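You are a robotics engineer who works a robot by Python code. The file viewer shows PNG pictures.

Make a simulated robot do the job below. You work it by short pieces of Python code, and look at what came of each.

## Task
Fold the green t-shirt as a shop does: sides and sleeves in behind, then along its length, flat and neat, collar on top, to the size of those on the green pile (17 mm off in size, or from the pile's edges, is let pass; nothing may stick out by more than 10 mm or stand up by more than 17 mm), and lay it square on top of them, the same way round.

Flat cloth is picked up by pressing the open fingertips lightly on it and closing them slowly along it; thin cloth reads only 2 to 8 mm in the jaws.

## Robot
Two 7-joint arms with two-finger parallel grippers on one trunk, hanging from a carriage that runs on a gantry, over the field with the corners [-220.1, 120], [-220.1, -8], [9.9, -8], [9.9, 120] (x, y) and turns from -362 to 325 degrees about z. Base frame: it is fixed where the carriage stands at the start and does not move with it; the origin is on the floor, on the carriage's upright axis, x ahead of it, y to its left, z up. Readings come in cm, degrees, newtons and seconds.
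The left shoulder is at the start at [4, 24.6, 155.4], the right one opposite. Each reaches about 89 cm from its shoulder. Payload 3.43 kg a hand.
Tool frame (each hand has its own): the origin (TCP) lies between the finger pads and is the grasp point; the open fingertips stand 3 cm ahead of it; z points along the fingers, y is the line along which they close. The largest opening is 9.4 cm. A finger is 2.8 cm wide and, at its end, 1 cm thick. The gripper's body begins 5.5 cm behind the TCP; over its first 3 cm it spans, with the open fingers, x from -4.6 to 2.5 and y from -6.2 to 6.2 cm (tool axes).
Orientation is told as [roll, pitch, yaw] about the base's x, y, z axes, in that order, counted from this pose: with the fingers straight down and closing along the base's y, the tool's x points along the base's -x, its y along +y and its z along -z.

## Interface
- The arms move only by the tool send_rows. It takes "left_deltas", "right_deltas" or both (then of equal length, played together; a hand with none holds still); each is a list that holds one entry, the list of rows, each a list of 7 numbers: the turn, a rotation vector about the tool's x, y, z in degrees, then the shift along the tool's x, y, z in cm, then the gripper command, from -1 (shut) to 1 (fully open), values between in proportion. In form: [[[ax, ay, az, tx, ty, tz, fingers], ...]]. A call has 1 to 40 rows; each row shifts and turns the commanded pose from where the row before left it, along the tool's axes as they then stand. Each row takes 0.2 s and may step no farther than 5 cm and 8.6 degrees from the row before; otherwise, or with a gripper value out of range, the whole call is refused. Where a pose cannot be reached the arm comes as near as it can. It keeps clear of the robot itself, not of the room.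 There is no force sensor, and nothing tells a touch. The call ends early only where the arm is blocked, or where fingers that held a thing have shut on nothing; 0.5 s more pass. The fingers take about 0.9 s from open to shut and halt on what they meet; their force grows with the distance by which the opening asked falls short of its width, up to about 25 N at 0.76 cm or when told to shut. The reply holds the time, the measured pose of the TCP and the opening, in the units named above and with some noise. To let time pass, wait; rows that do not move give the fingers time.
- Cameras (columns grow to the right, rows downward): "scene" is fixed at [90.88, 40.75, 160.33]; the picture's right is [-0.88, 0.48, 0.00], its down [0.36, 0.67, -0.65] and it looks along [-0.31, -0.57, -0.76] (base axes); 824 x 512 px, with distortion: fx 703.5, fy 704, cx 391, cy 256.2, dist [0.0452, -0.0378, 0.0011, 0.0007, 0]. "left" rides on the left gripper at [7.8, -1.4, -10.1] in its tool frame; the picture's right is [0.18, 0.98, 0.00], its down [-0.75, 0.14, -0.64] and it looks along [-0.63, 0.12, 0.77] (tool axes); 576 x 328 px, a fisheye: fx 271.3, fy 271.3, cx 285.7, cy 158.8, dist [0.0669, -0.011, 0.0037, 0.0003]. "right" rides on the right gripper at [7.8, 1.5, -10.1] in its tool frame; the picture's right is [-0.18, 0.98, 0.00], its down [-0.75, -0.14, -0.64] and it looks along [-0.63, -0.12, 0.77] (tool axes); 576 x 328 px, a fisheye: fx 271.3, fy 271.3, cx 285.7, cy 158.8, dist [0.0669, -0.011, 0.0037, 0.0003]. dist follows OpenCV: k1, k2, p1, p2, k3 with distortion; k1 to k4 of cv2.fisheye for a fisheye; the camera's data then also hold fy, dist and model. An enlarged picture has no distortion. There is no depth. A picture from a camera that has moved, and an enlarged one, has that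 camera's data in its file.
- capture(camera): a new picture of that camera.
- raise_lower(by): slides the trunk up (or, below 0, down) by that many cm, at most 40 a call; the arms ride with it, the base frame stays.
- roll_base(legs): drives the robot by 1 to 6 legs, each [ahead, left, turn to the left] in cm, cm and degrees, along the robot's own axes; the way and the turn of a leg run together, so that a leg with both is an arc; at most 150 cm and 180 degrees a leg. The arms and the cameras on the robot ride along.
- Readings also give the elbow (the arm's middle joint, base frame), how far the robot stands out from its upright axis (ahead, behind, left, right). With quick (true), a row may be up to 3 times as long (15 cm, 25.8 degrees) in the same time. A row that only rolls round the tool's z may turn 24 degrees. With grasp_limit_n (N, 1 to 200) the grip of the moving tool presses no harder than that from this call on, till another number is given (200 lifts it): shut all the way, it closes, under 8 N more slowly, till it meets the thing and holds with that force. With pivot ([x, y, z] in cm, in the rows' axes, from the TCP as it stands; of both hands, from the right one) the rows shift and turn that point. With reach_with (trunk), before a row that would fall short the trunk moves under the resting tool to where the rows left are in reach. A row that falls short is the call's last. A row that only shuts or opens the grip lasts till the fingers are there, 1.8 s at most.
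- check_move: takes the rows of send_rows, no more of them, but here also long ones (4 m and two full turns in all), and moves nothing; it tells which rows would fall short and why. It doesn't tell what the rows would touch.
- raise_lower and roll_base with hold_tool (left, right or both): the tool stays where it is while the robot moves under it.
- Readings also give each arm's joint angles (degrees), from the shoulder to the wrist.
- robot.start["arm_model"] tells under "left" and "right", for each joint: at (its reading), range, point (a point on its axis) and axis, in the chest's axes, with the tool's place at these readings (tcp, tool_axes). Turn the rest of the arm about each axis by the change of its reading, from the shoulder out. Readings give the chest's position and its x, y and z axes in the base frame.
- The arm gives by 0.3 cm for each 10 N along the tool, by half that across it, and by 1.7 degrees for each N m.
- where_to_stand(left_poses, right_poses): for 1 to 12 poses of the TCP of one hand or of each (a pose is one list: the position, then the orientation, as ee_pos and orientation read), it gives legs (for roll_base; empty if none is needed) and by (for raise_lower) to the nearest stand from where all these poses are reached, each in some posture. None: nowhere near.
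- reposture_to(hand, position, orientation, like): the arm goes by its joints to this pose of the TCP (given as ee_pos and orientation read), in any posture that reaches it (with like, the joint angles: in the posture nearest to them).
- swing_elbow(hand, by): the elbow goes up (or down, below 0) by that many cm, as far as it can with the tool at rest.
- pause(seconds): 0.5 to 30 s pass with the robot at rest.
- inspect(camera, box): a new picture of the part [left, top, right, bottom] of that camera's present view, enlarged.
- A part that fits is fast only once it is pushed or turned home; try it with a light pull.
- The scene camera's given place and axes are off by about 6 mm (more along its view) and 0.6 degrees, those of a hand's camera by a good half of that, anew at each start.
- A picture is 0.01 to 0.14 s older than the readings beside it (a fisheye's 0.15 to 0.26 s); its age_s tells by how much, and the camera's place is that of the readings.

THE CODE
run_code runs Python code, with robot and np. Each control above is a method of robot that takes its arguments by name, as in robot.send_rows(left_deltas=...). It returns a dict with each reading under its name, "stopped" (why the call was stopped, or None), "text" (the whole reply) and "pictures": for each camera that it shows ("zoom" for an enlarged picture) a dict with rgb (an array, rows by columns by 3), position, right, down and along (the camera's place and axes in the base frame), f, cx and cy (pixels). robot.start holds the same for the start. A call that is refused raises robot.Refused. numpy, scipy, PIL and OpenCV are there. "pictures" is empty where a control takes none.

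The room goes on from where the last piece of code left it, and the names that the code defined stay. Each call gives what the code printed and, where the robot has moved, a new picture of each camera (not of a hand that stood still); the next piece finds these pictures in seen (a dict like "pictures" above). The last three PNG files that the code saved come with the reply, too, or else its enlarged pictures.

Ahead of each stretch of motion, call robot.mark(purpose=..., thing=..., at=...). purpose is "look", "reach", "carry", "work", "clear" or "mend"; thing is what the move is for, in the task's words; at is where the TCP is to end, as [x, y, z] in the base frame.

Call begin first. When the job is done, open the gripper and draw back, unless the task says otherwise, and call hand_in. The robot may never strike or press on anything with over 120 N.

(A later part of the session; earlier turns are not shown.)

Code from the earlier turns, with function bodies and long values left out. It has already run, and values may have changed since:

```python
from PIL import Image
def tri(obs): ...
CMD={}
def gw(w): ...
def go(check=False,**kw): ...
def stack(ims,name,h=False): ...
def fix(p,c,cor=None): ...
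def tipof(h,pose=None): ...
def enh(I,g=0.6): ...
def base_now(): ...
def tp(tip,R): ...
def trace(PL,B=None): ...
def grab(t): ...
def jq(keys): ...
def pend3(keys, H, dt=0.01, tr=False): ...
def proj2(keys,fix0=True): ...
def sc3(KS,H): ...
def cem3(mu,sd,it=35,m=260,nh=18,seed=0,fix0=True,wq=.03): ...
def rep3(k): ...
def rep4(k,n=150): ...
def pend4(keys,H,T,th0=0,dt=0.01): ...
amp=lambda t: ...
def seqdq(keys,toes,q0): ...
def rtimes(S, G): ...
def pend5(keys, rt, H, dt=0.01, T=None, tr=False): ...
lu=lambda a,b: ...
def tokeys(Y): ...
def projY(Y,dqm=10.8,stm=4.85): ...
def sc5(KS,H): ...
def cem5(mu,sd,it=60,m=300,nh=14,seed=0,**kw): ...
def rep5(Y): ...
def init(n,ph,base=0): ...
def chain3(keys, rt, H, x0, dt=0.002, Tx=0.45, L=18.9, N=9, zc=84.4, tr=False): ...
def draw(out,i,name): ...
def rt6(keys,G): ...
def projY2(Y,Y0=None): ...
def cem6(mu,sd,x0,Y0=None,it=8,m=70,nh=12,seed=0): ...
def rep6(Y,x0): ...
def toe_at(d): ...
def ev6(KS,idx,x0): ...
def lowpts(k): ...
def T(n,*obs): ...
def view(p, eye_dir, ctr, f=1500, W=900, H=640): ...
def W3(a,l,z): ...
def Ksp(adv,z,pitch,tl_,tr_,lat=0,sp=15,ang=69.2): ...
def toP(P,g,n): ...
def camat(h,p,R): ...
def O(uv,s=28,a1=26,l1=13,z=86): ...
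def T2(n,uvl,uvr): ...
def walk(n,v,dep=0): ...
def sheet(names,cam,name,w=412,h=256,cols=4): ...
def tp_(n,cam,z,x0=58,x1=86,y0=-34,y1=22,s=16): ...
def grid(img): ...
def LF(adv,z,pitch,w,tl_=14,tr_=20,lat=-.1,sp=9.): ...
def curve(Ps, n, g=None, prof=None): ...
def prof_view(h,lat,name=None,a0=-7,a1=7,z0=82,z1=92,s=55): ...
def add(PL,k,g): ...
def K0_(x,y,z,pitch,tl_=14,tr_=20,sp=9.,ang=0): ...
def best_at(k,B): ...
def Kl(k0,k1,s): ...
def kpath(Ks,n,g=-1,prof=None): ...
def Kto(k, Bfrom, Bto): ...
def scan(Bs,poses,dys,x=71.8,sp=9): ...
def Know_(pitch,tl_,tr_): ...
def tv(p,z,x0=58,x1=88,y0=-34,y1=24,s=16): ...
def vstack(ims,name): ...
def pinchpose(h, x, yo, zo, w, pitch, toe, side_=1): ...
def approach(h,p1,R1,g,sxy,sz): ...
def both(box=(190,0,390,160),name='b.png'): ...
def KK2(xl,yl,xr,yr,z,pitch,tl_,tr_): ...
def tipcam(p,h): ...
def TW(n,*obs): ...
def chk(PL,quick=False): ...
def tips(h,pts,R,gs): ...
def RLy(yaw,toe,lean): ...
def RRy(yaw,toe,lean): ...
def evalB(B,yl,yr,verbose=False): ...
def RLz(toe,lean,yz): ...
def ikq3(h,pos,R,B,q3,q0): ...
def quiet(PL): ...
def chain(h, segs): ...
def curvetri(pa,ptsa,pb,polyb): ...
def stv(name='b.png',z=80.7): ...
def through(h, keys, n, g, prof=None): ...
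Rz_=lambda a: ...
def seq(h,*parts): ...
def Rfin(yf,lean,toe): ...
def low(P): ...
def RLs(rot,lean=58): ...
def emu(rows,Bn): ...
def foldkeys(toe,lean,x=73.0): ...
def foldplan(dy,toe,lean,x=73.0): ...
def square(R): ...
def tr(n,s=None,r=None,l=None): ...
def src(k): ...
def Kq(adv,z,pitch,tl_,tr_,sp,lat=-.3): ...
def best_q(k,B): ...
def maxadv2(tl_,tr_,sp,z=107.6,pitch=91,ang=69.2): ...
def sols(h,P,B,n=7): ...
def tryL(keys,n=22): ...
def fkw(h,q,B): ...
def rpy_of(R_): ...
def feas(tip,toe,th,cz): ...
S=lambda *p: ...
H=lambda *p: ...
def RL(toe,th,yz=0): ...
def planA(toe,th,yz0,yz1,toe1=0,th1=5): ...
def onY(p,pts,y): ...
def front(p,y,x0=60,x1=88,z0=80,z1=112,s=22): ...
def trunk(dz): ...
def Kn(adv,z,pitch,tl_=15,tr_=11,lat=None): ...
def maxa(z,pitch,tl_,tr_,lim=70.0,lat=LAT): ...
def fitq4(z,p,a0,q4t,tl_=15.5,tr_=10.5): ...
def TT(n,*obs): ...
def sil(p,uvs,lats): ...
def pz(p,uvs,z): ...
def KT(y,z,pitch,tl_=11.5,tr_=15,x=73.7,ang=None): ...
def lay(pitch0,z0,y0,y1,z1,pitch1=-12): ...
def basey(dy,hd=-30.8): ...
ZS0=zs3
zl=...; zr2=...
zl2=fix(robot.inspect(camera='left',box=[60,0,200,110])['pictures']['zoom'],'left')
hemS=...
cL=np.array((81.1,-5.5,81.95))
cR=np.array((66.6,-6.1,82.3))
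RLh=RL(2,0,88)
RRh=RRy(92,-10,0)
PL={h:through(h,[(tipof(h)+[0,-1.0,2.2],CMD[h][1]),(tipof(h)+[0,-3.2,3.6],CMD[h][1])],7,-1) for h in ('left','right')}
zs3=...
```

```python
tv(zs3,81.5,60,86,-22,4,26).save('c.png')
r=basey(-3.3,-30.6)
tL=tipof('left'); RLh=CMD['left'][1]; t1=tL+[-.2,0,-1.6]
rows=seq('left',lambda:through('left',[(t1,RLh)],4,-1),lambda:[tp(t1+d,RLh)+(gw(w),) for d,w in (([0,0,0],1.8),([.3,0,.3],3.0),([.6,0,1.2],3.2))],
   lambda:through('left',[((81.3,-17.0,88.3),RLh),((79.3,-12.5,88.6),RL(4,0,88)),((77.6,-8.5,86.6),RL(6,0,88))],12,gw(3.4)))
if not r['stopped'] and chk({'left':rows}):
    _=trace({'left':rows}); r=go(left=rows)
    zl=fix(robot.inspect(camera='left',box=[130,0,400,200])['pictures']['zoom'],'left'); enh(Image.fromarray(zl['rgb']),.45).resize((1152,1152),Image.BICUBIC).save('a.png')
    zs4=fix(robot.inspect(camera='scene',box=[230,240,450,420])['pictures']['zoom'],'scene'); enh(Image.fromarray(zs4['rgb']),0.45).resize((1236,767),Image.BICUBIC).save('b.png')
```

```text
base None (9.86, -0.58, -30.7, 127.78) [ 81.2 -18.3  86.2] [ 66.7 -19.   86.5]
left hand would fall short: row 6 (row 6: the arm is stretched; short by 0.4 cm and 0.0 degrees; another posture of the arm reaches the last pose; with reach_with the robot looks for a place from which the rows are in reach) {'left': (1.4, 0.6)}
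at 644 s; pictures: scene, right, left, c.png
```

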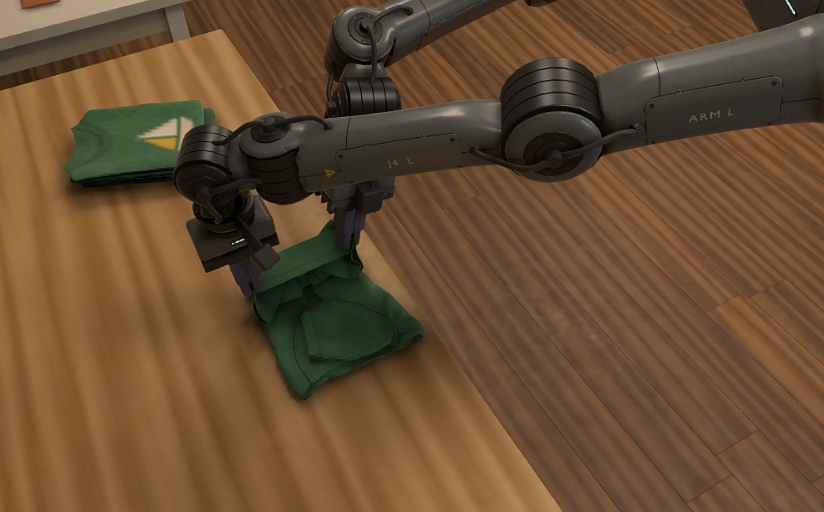

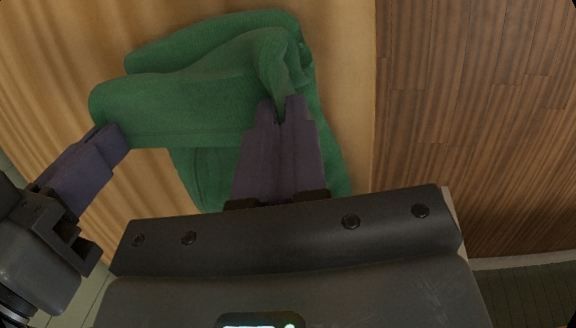

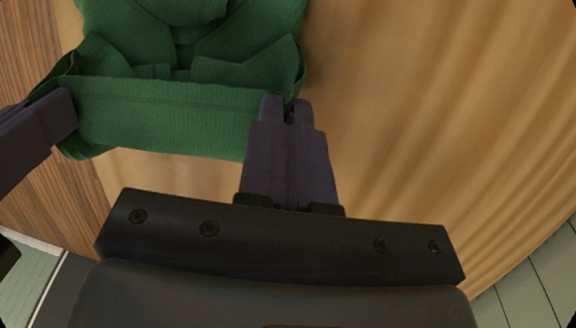

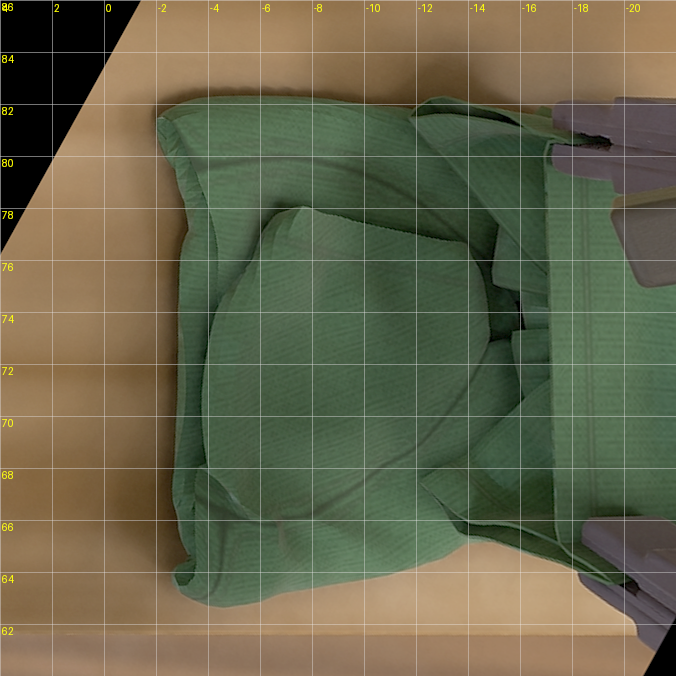

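```python
t1=tL+[-.5,.7,-1.5]
rows=seq('left',lambda:through('left',[(t1,RLh)],4,-1),lambda:[tp(t1+d,RLh)+(gw(w),) for d,w in (([0,0,0],1.8),([.3,0,.4],3.0),([.5,0.1,1.3],3.2))],
   lambda:through('left',[((81.0,-16.5,88.3),RLh),((79.3,-12.5,88.6),RL(4,0,88)),((77.6,-8.5,86.6),RL(6,0,88))],12,gw(3.4)))
if chk({'left':rows}):
    _=trace({'left':rows}); r=go(left=rows)
    zl=fix(robot.inspect(camera='left',box=[130,0,400,200])['pictures']['zoom'],'left'); enh(Image.fromarray(zl['rgb']),.45).resize((1152,1152),Image.BICUBIC).save('a.png')
    zs4=fix(robot.inspect(camera='scene',box=[230,240,450,420])['pictures']['zoom'],'scene'); enh(Image.fromarray(zs4['rgb']),0.45).resize((1236,767),Image.BICUBIC).save('b.png')
```

```text
every row is in reach {'left': (1.3, 0.6)}
[(1.5, 0), (1.5, 0), (1.3, 0), (1.3, 0), (1.3, 0), (1.4, 0), (2.4, 0), (2.4, 0), (2.4, 0), (2.4, 0), (3.3, 0), (3.4, 0), (4.0, 0), (3.4, 0), (4.3, 0), (4.5, 0), (4.1, 0), (4.4, 0), (5.4, 0)]
{'left': array([  41.,    2.,    4.,   61.,    5., -107.,  -70.]), 'right': array([ 61.7, -19.1, -42.6,  29.5, -66.6, -60.3, -16.2])}
t 649.0 stopped None chest [9.87, -0.64, 127.79] base [9.75, -0.37, -30.7]
  left [77.91, -8.53, 89.58] [-5.7, -0.2, -92.1] w 3.27 q [40.5, 1.4, 4.0, 61.4, 3.6, -107.1, -69.0]
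  right [66.14, -19.08, 89.51] [-10.2, 0.4, 91.9] w 0.42 q [61.9, -19.2, -42.5, 29.1, -66.5, -60.3, -16.3]
  err left [-0.   -0.03 -0.  ]
at 649 s; pictures: scene, left, a.png, b.png
```

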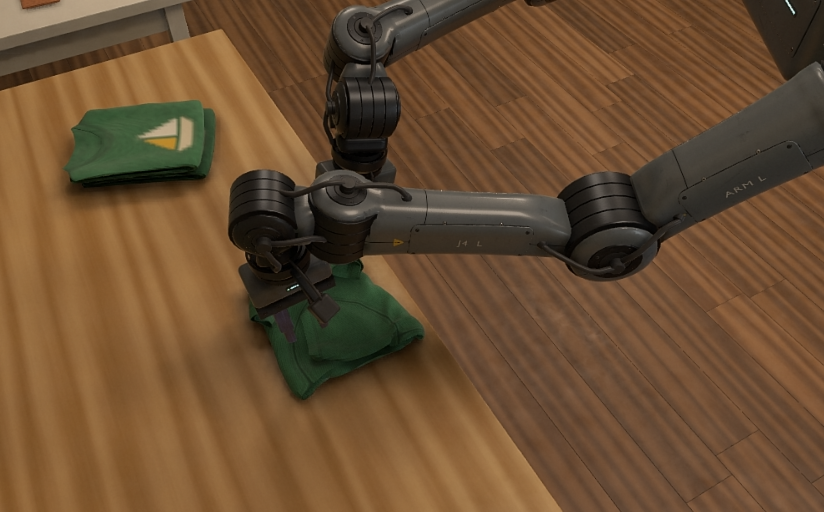

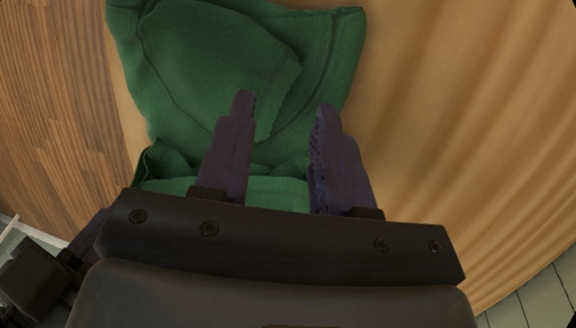

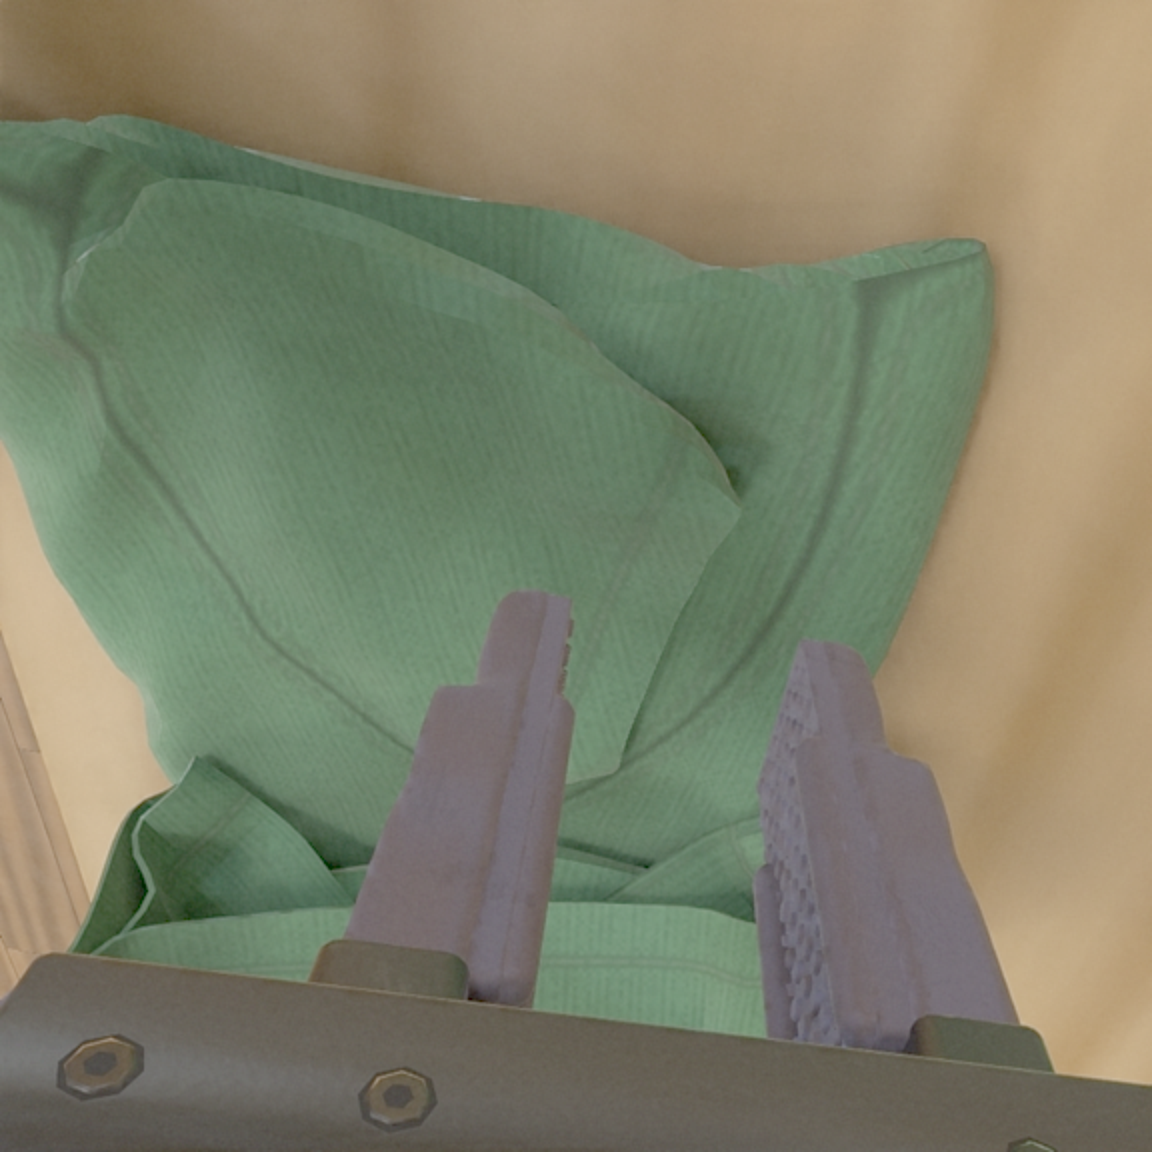

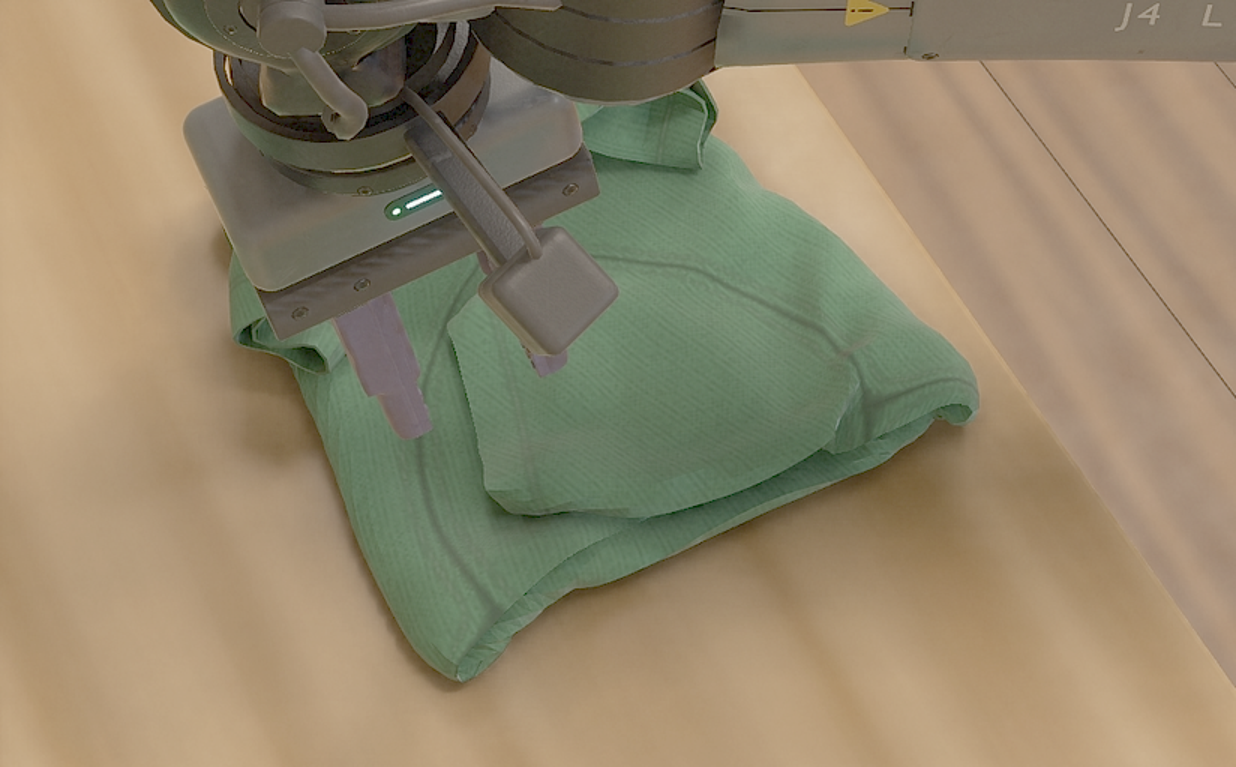

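```python
print('cuff corner',tri([(zs4,S(486,490)),(zl,H(741,510))]))
print('cuff bottom',tri([(zs4,S(448,325)),(zl,H(620,768))]))
print('cuff mid');curvetri(zl,[H(*p) for p in [(720,545),(685,605),(655,680)]],zs4,[S(*p) for p in [(486,490),(482,460),(474,425),(462,380),(448,325)]])
print('stitch');curvetri(zl,[H(*p) for p in [(690,455),(660,495),(630,550),(600,630)]],zs4,[S(*p) for p in [(545,512),(535,490),(530,450),(522,400),(510,350)]])
print('far armhole');curvetri(zl,[H(*p) for p in [(865,295),(850,420),(820,540),(760,640)]],zs4,[S(*p) for p in [(497,612),(470,583),(445,545),(425,490),(420,440),(425,385),(440,335)]])
print('top edge');curvetri(zl,[H(*p) for p in [(725,470),(690,420),(620,370),(560,312),(450,255),(300,200)]],zs4,[S(*p) for p in [(490,497),(512,514),(560,515),(640,519),(700,505),(770,480),(830,450)]])
print('near armhole top',tri([(zs4,S(866,405)),(zl,H(72,205))]),'sleeve kink',tri([(zs4,S(835,452)),(zl,H(148,188))]))
```

```text
cuff corner (array([78.35, -6.88, 82.87]), [0.06, 0.06])
cuff bottom (array([ 76.9 , -12.68,  83.27]), [0.03, 0.03])
cuff mid
[360.  272.5] [78.13 -7.32 83.6 ] [0.0, 0.0] [322. 308.]
[342.5 302.5] [77.68 -9.   82.66] [0.0, 0.0] [317. 288.]
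[327.5 340. ] [ 77.34 -10.62  82.87] [0.0, 0.0] [309. 257.]
stitch
[345.  227.5] [77.6  -4.19 89.02] [0.0, 0.0] [352. 289.]
[330.  247.5] [77.2  -5.42 87.  ] [0.0, 0.0] [352. 290.]
[315. 275.] [76.8  -6.66 86.04] [0.0, 0.0] [350. 277.]
[300. 315.] [76.59 -7.57 86.97] [0.0, 0.0] [344. 249.]
far armhole
[432.5 147.5] [79.7  -3.41 82.16] [0.0, 0.0] [329. 406.]
[425. 210.] [79.98 -5.35 81.97] [0.0, 0.0] [306. 377.]
[410. 270.] [79.93 -7.36 82.42] [0.0, 0.0] [287. 338.]
[380. 320.] [79.28 -9.72 82.11] [0.0, 0.0] [280. 298.]
top edge
[362.5 235. ] [77.98 -6.53 82.12] [0.0, 0.0] [335. 337.]
[345. 210.] [77.22 -5.81 82.07] [0.01, 0.01] [357. 343.]
[310. 185.] [75.85 -5.35 81.55] [0.01, 0.01] [389. 344.]
[280. 156.] [74.73 -4.6  81.62] [0.01, 0.01] [418. 346.]
[225.  127.5] [72.78 -4.08 81.47] [0.01, 0.01] [461. 338.]
[150. 100.] [70.31 -3.68 81.62] [0.01, 0.01] [512. 320.]
near armhole top (array([66.5 , -4.37, 81.97]), [0.09, 0.09]) sleeve kink (array([67.77, -3.87, 81.37]), [0.17, 0.17])
at 649 s; pictures: none, as the robot has not moved
```

```python
robot.mark(purpose='mend',thing='green t-shirt (near sleeve: draw it further across)',at=[76.3,-7.7,84.8])
R1=RL(-9,0,78); c=np.array((76.75,-7.7,81.85)); u=np.array([np.cos(np.radians(-12)),np.sin(np.radians(-12)),0])
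rows=through('left',[((76.8,-7.8,84.0),RL(-4,0,81)),(c,R1)],9,gw(3.8))
rows+=[tp(c+u*dx+[0,0,dz],R1)+(g,) for dx,dz,g in ((0,0,gw(3.8)),(-.1,0,gw(3.1)),(-.25,0,gw(2.4)),(-.4,0.0,gw(1.7)),(-.5,.05,-1),(-.5,.25,-1),(-.3,.8,-1))]
if chk({'left':rows}):
    go(left=rows)
    zl=fix(robot.inspect(camera='left',box=[190,10,390,180])['pictures']['zoom'],'left'); enh(Image.fromarray(zl['rgb']),.45).resize((1000,1000),Image.BICUBIC).save('c.png')
    zs3=fix(robot.inspect(camera='scene',box=[255,290,435,410])['pictures']['zoom'],'scene'); enh(Image.fromarray(zs3['rgb']),0.45).resize((1236,767),Image.BICUBIC).save('b.png')
```

```text
every row is in reach {'left': (0.8, 3.1)}
t 652.6 stopped None chest [9.86, -0.64, 127.79] base [9.75, -0.38, -30.7]
  left [75.99, -7.68, 85.62] [8.8, 1.9, -101.7] w 0.24 q [26.9, 4.0, -2.5, 76.6, -0.2, -95.7, -70.3]
  right [66.12, -19.08, 89.5] [-10.2, 0.4, 91.9] w 0.42 q [61.9, -19.2, -42.4, 29.1, -66.5, -60.3, -16.4]
  err left [ 0.   -0.04  0.01]
at 653 s; pictures: scene, left, c.png, b.png
```

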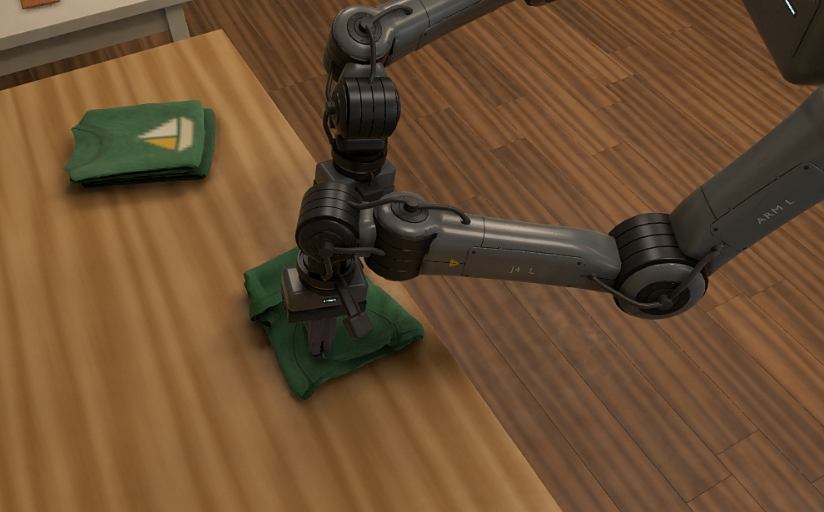

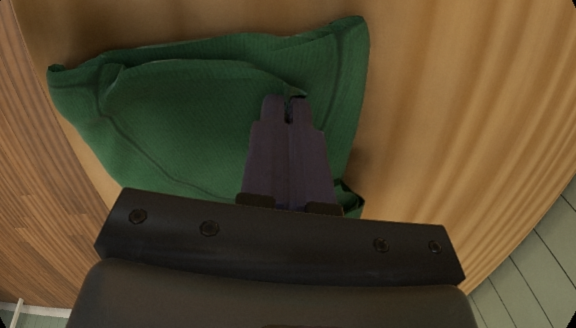

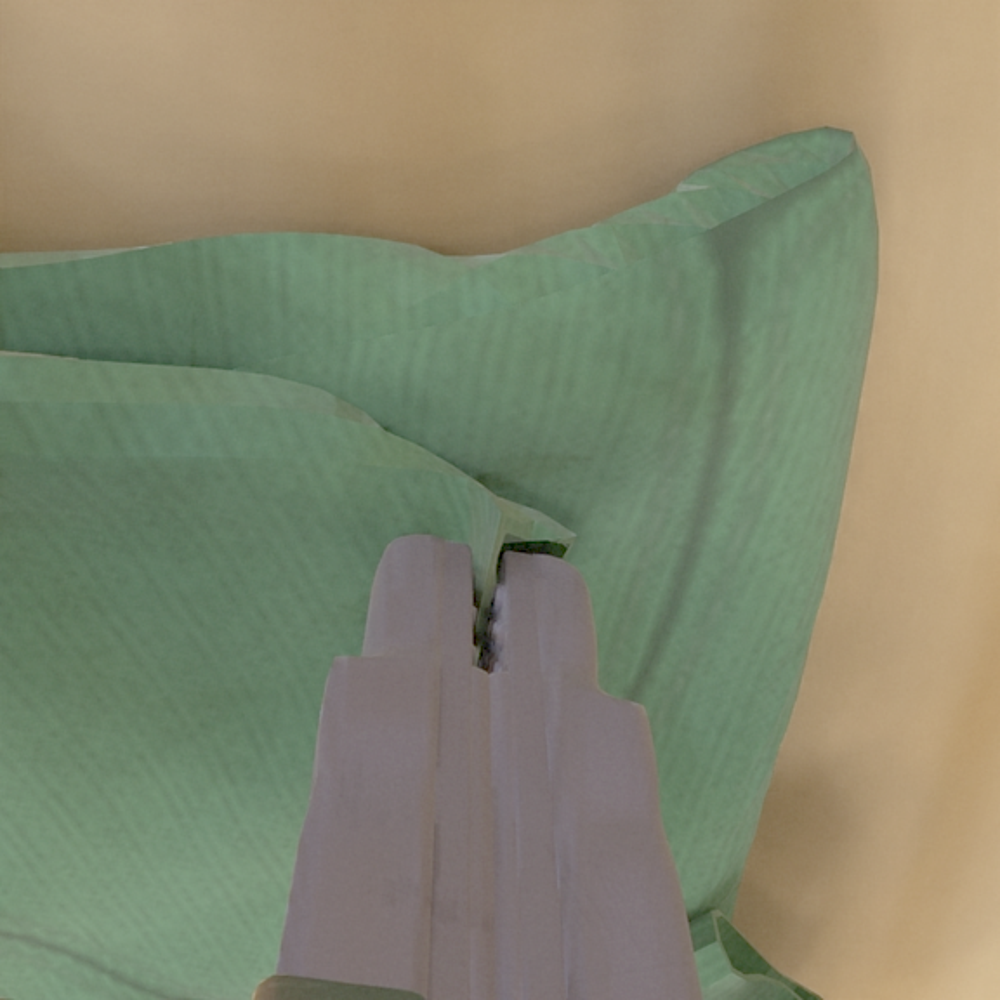

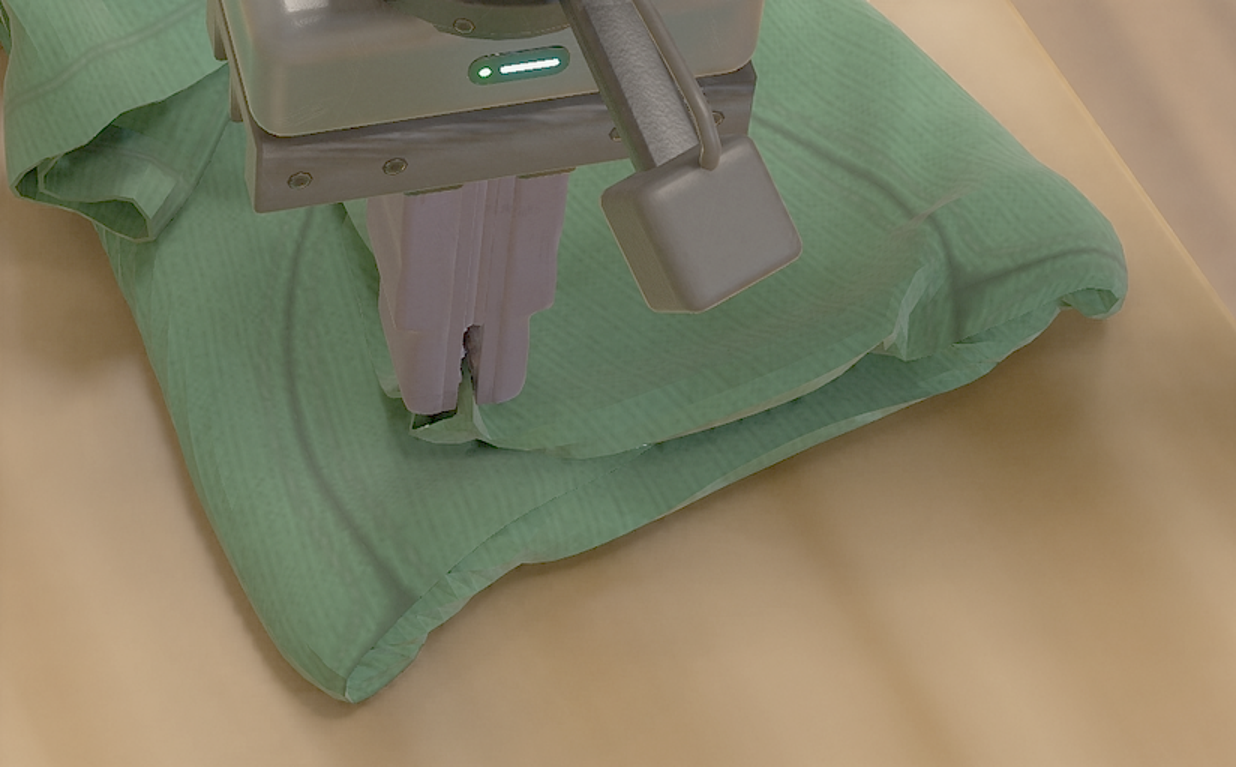

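```python
import inspect as _ins
pS=fix(robot.capture(camera='scene')['pictures']['scene'],'scene')
pL=fix(robot.capture(camera='left')['pictures']['left'],'left')
pR=fix(robot.capture(camera='right')['pictures']['right'],'right')
stack([enh(Image.fromarray(pL['rgb']),.6).resize((864,492)),enh(Image.fromarray(pR['rgb']),.6).resize((864,492))],'a.png')
stack([tv(pL,82,58,90,-30,6,20),tv(pR,82,58,90,-30,6,20)],'b.png',h=True)
Image.fromarray(pS['rgb']).save('c.png')
print(tipof('left'),tipof('right'),base_now())
```

```text
[76.45655572 -7.63762649 82.65      ] [ 66.66177194 -18.99748591  86.54932604] (9.86, -0.64, -30.7, 127.79)
at 653 s; pictures: a.png, b.png, c.png
```

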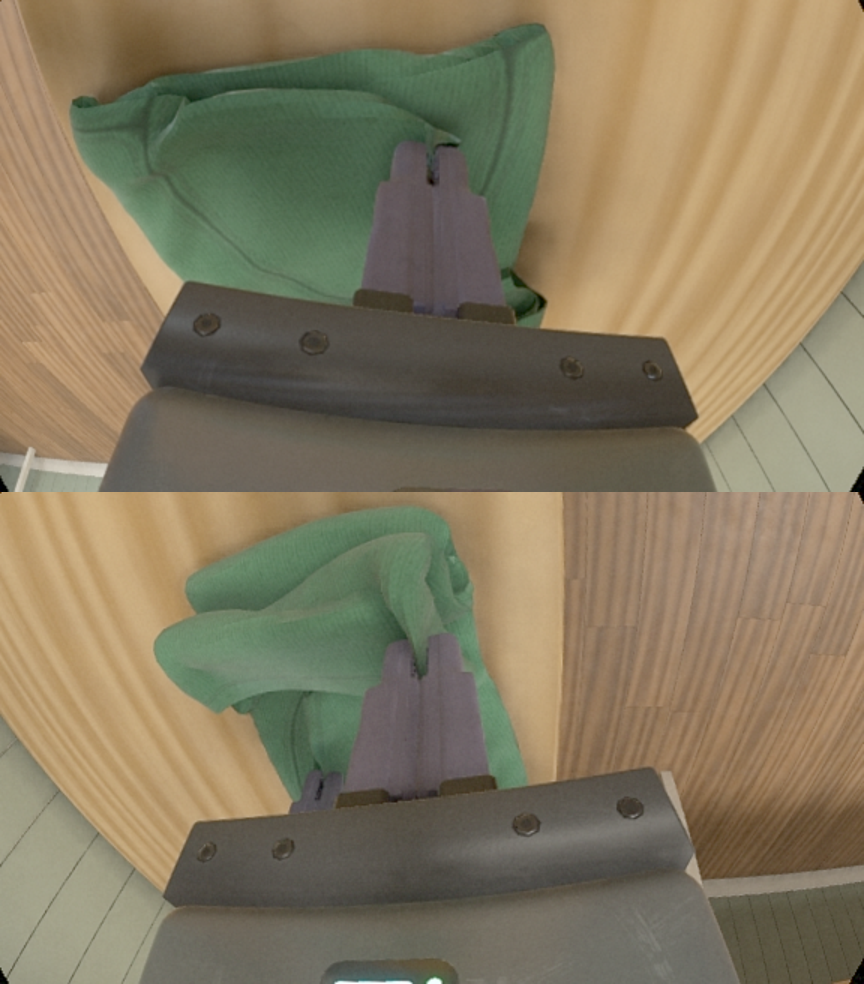

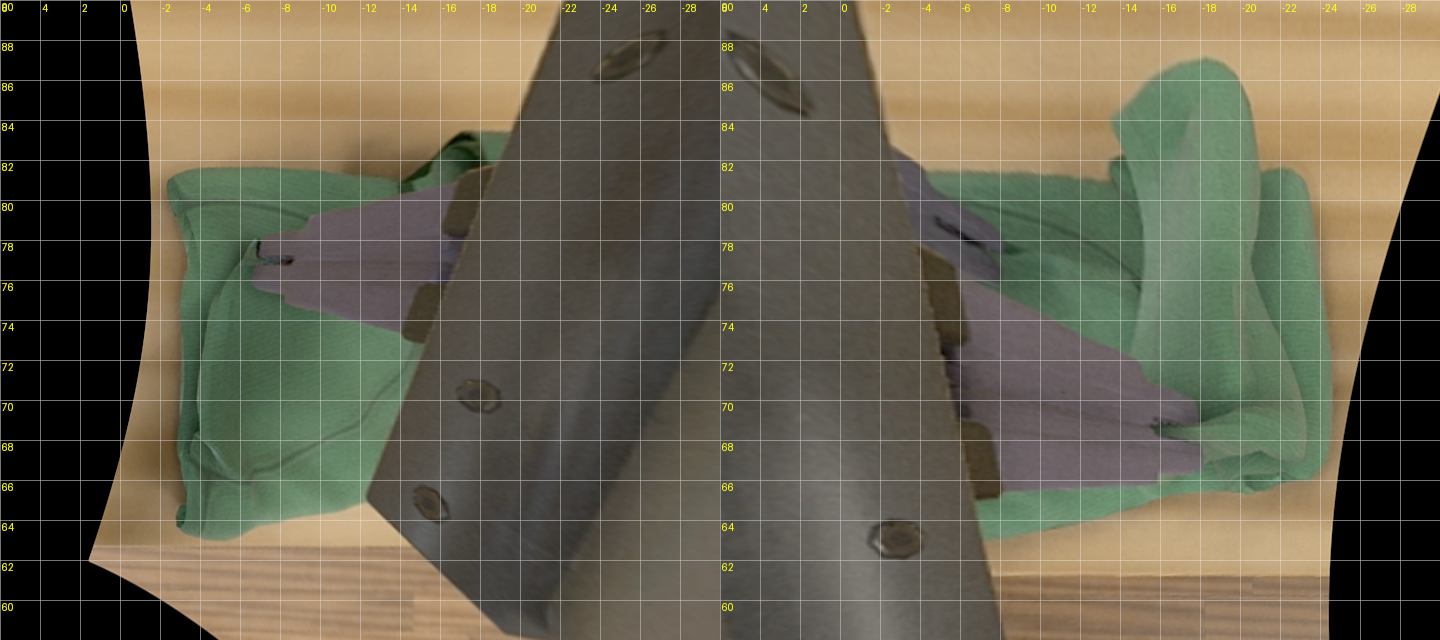

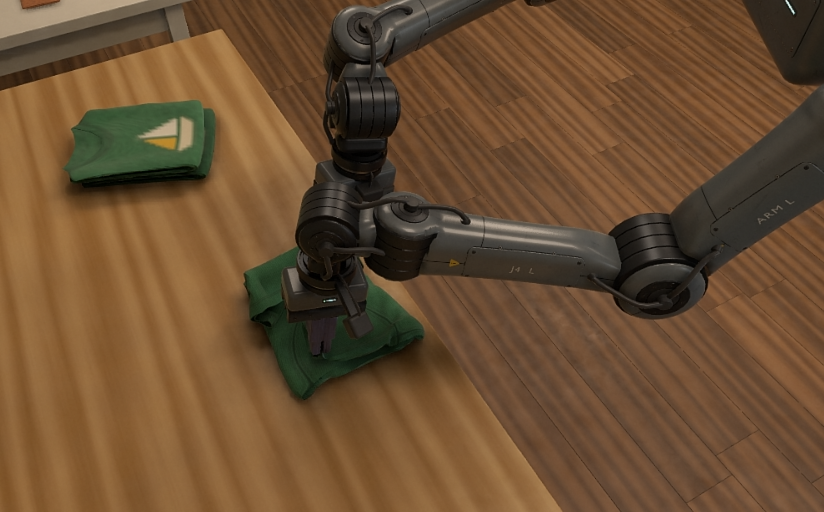

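```python
robot.mark(purpose='mend',thing='near sleeve of the green t-shirt',at=[81.0,-8.3,86.0])
PL={'left':through('left',[((77.9,-7.85,83.05),RL(-9,0,78)),((79.5,-8.1,83.2),RL(-9,0,78))],8,-1)}
if chk(PL): r=go(**PL)
pS=fix(robot.capture(camera='scene')['pictures']['scene'],'scene')
pL=fix(robot.capture(camera='left')['pictures']['left'],'left')
pR=fix(robot.capture(camera='right')['pictures']['right'],'right')
stack([tv(pL,81.3,58,90,-30,6,20),tv(pS,81.3,58,90,-30,6,20)],'b.png',h=True)
```

```text
every row is in reach {'left': (0.5, 0.0)}
t 654.4 stopped None chest [9.87, -0.64, 127.79] base [9.75, -0.37, -30.7]
  left [79.04, -8.14, 86.19] [8.8, 1.9, -101.7] w 0.24 q [32.5, 4.3, -1.6, 68.9, -1.0, -93.5, -71.0]
  right [66.14, -19.08, 89.51] [-10.2, 0.4, 91.9] w 0.42 q [61.9, -19.2, -42.4, 29.1, -66.5, -60.3, -16.3]
  err left [ 0.01 -0.04  0.03]
at 655 s; pictures: scene, left, b.png
```

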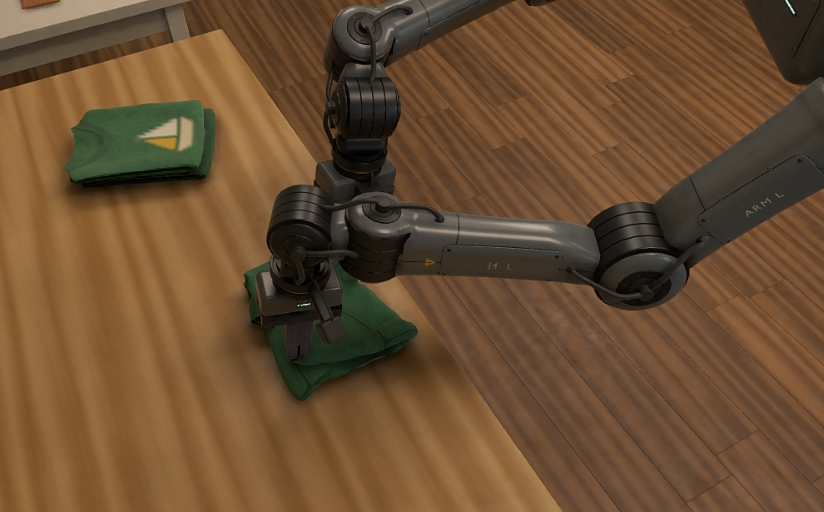

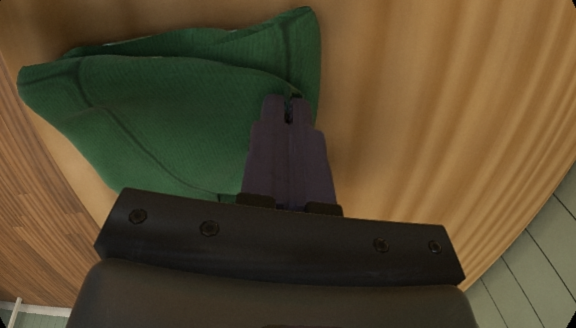

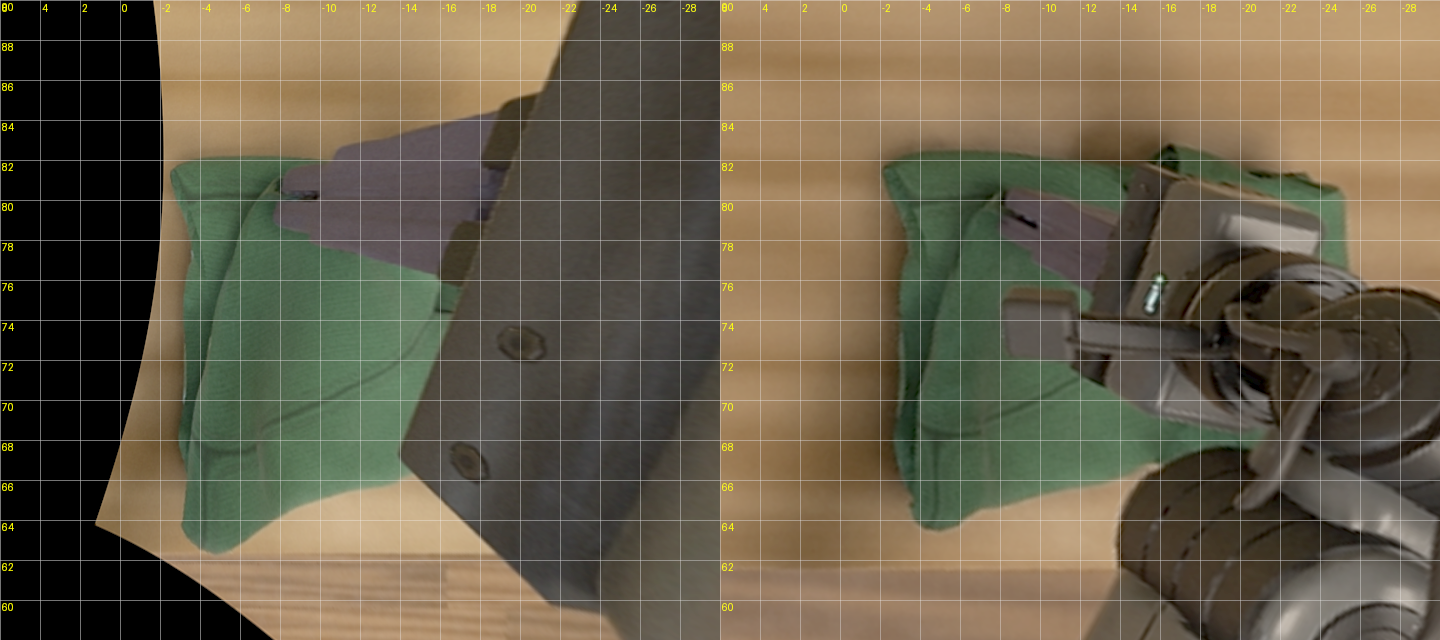

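```python
PL={'left':through('left',[((80.6,-8.6,83.2),RL(-9,0,76)),((81.7,-9.4,83.1),RL(-9,0,73))],7,-1)}
if chk(PL): r=go(**PL)
def caps():
    global pS,pL,pR
    pS=fix(robot.capture(camera='scene')['pictures']['scene'],'scene')
    pL=fix(robot.capture(camera='left')['pictures']['left'],'left')
    pR=fix(robot.capture(camera='right')['pictures']['right'],'right')
caps()
stack([tv(pL,82,58,90,-30,6,20),tv(pS,82,58,90,-30,6,20)],'b.png',h=True)
zS=fix(robot.inspect(camera='scene',box=[230,230,450,420])['pictures']['zoom'],'scene'); enh(Image.fromarray(zS['rgb']),.55).save('a.png')
```

```text
every row is in reach {'left': (0.5, 1.1)}
t 656.3 stopped None chest [9.87, -0.64, 127.79] base [9.75, -0.37, -30.7]
  left [81.27, -9.45, 86.02] [8.7, 2.3, -106.6] w 0.24 q [37.8, 4.2, -1.4, 60.1, -3.6, -89.9, -73.8]
  right [66.14, -19.08, 89.51] [-10.2, 0.4, 91.9] w 0.42 q [61.9, -19.2, -42.5, 29.1, -66.5, -60.3, -16.3]
  err left [ 0.04 -0.05 -0.04]
at 656 s; pictures: scene, left, b.png, a.png
```

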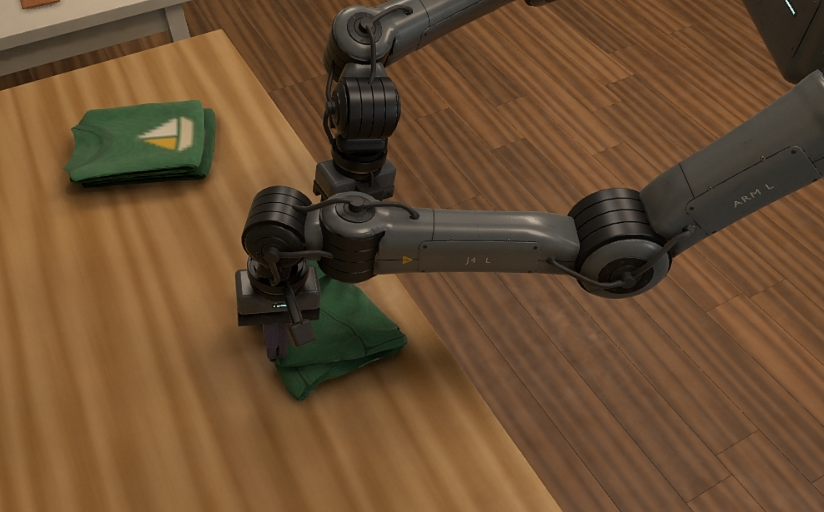

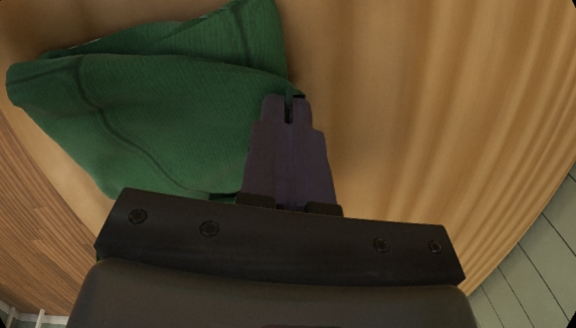

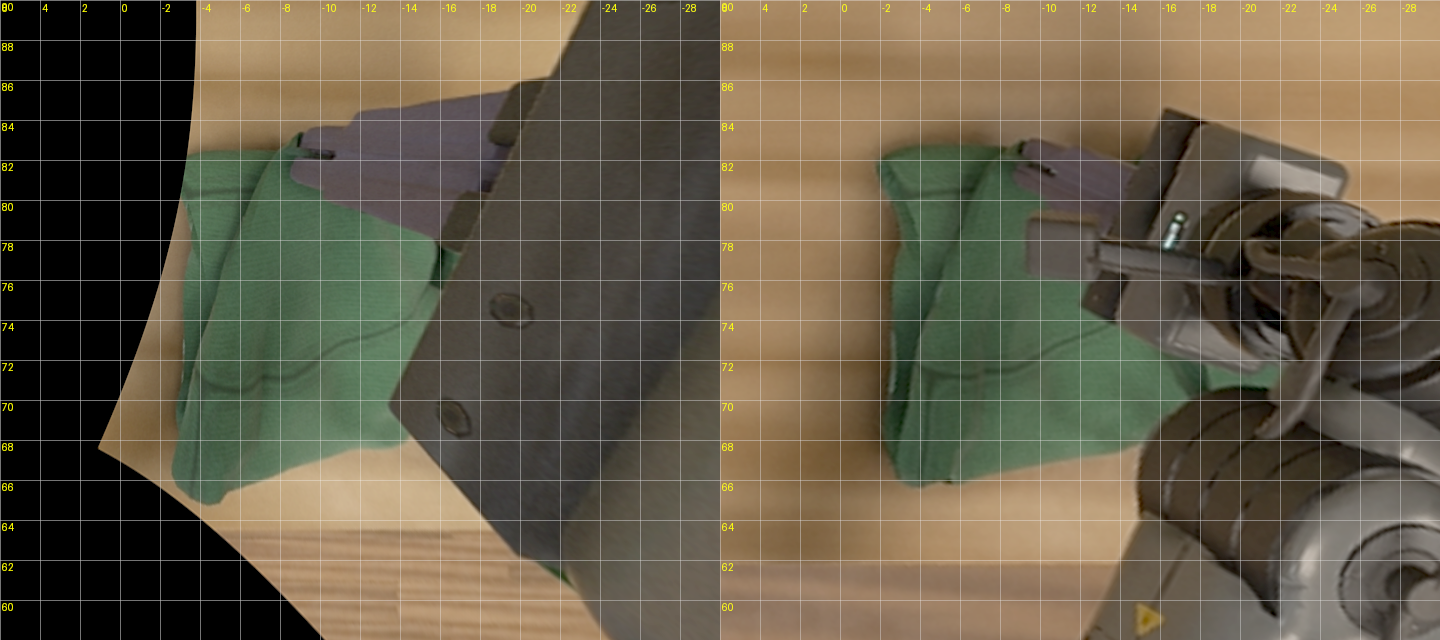

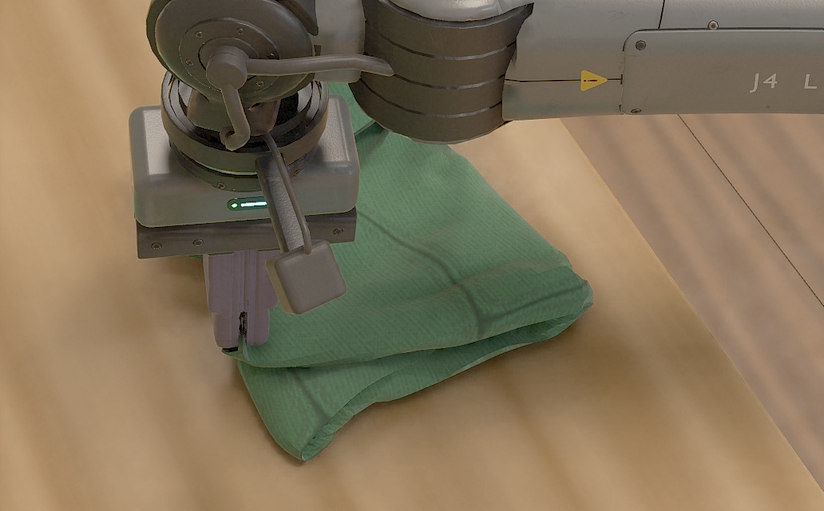

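```python
stack([enh(Image.fromarray(pL['rgb']),.6).resize((864,492)),enh(Image.fromarray(pR['rgb']),.6).resize((864,492))],'a.png')
stack([tv(pR,81,58,90,-30,6,20),tv(pS,81,58,90,-30,6,20)],'b.png',h=True)
print(pR['position'],pL['position'])
```

```text
[ 63.00852714 -27.10480959  99.7966311 ] [80.77680803 -1.63848625 96.28170485]
at 656 s; pictures: a.png, b.png
```

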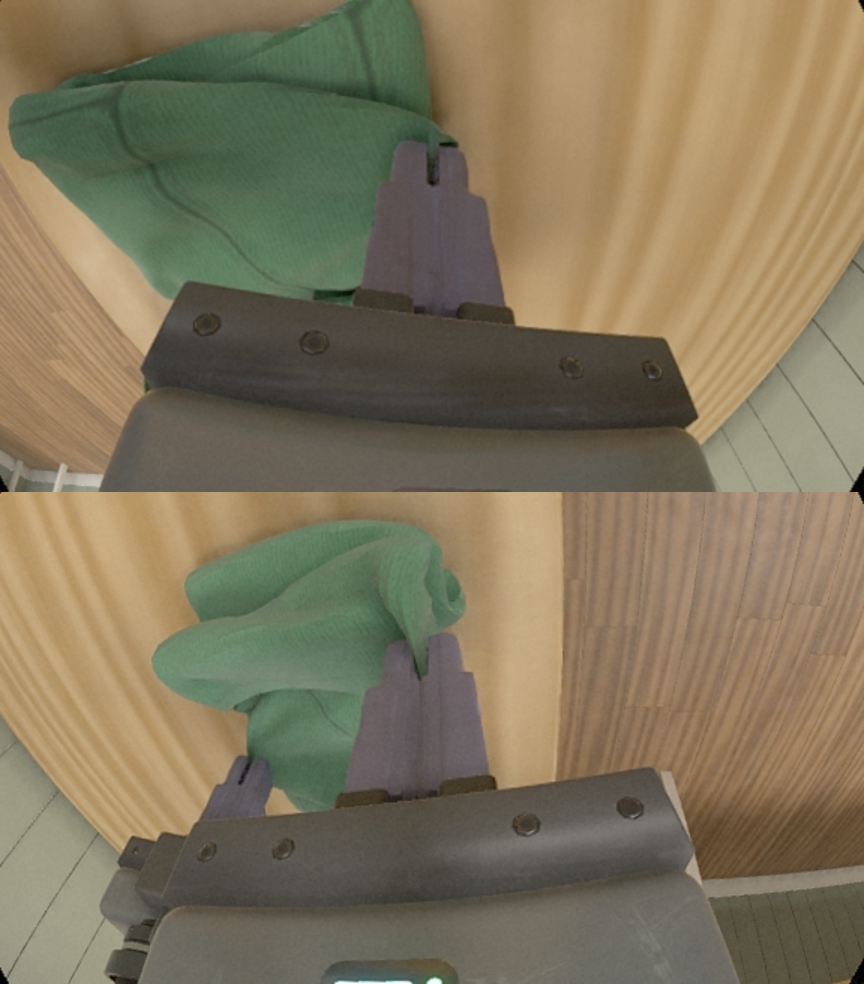

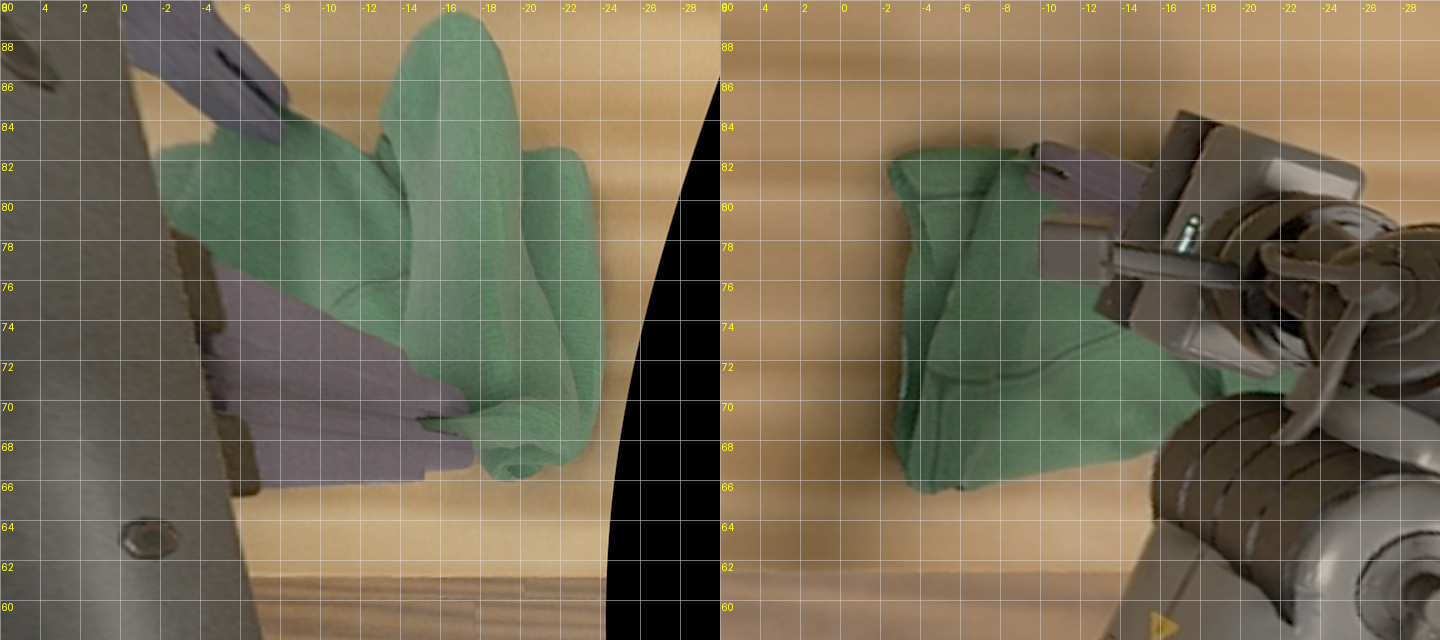

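```python
PL={'left':through('left',[((80.2,-9.15,82.9),RL(-9,0,75))],5,-1)}
if chk(PL): r=go(**PL)
caps()
stack([tv(pL,82,58,90,-30,6,20),tv(pS,82,58,90,-30,6,20)],'b.png',h=True)
zS=fix(robot.inspect(camera='scene',box=[230,230,450,420])['pictures']['zoom'],'scene'); enh(Image.fromarray(zS['rgb']),.55).save('a.png')
```

```text
every row is in reach {'left': (0.5, 0.7)}
t 657.7 stopped None chest [9.87, -0.64, 127.79] base [9.75, -0.38, -30.7]
  left [79.77, -9.2, 85.86] [8.8, 2.3, -104.7] w 0.24 q [34.6, 4.0, -2.0, 64.9, -2.6, -91.6, -72.0]
  right [66.13, -19.07, 89.51] [-10.2, 0.4, 91.9] w 0.42 q [61.9, -19.2, -42.4, 29.1, -66.5, -60.3, -16.3]
  err left [ 0.04 -0.05 -0.  ]
at 658 s; pictures: scene, left, b.png, a.png
```

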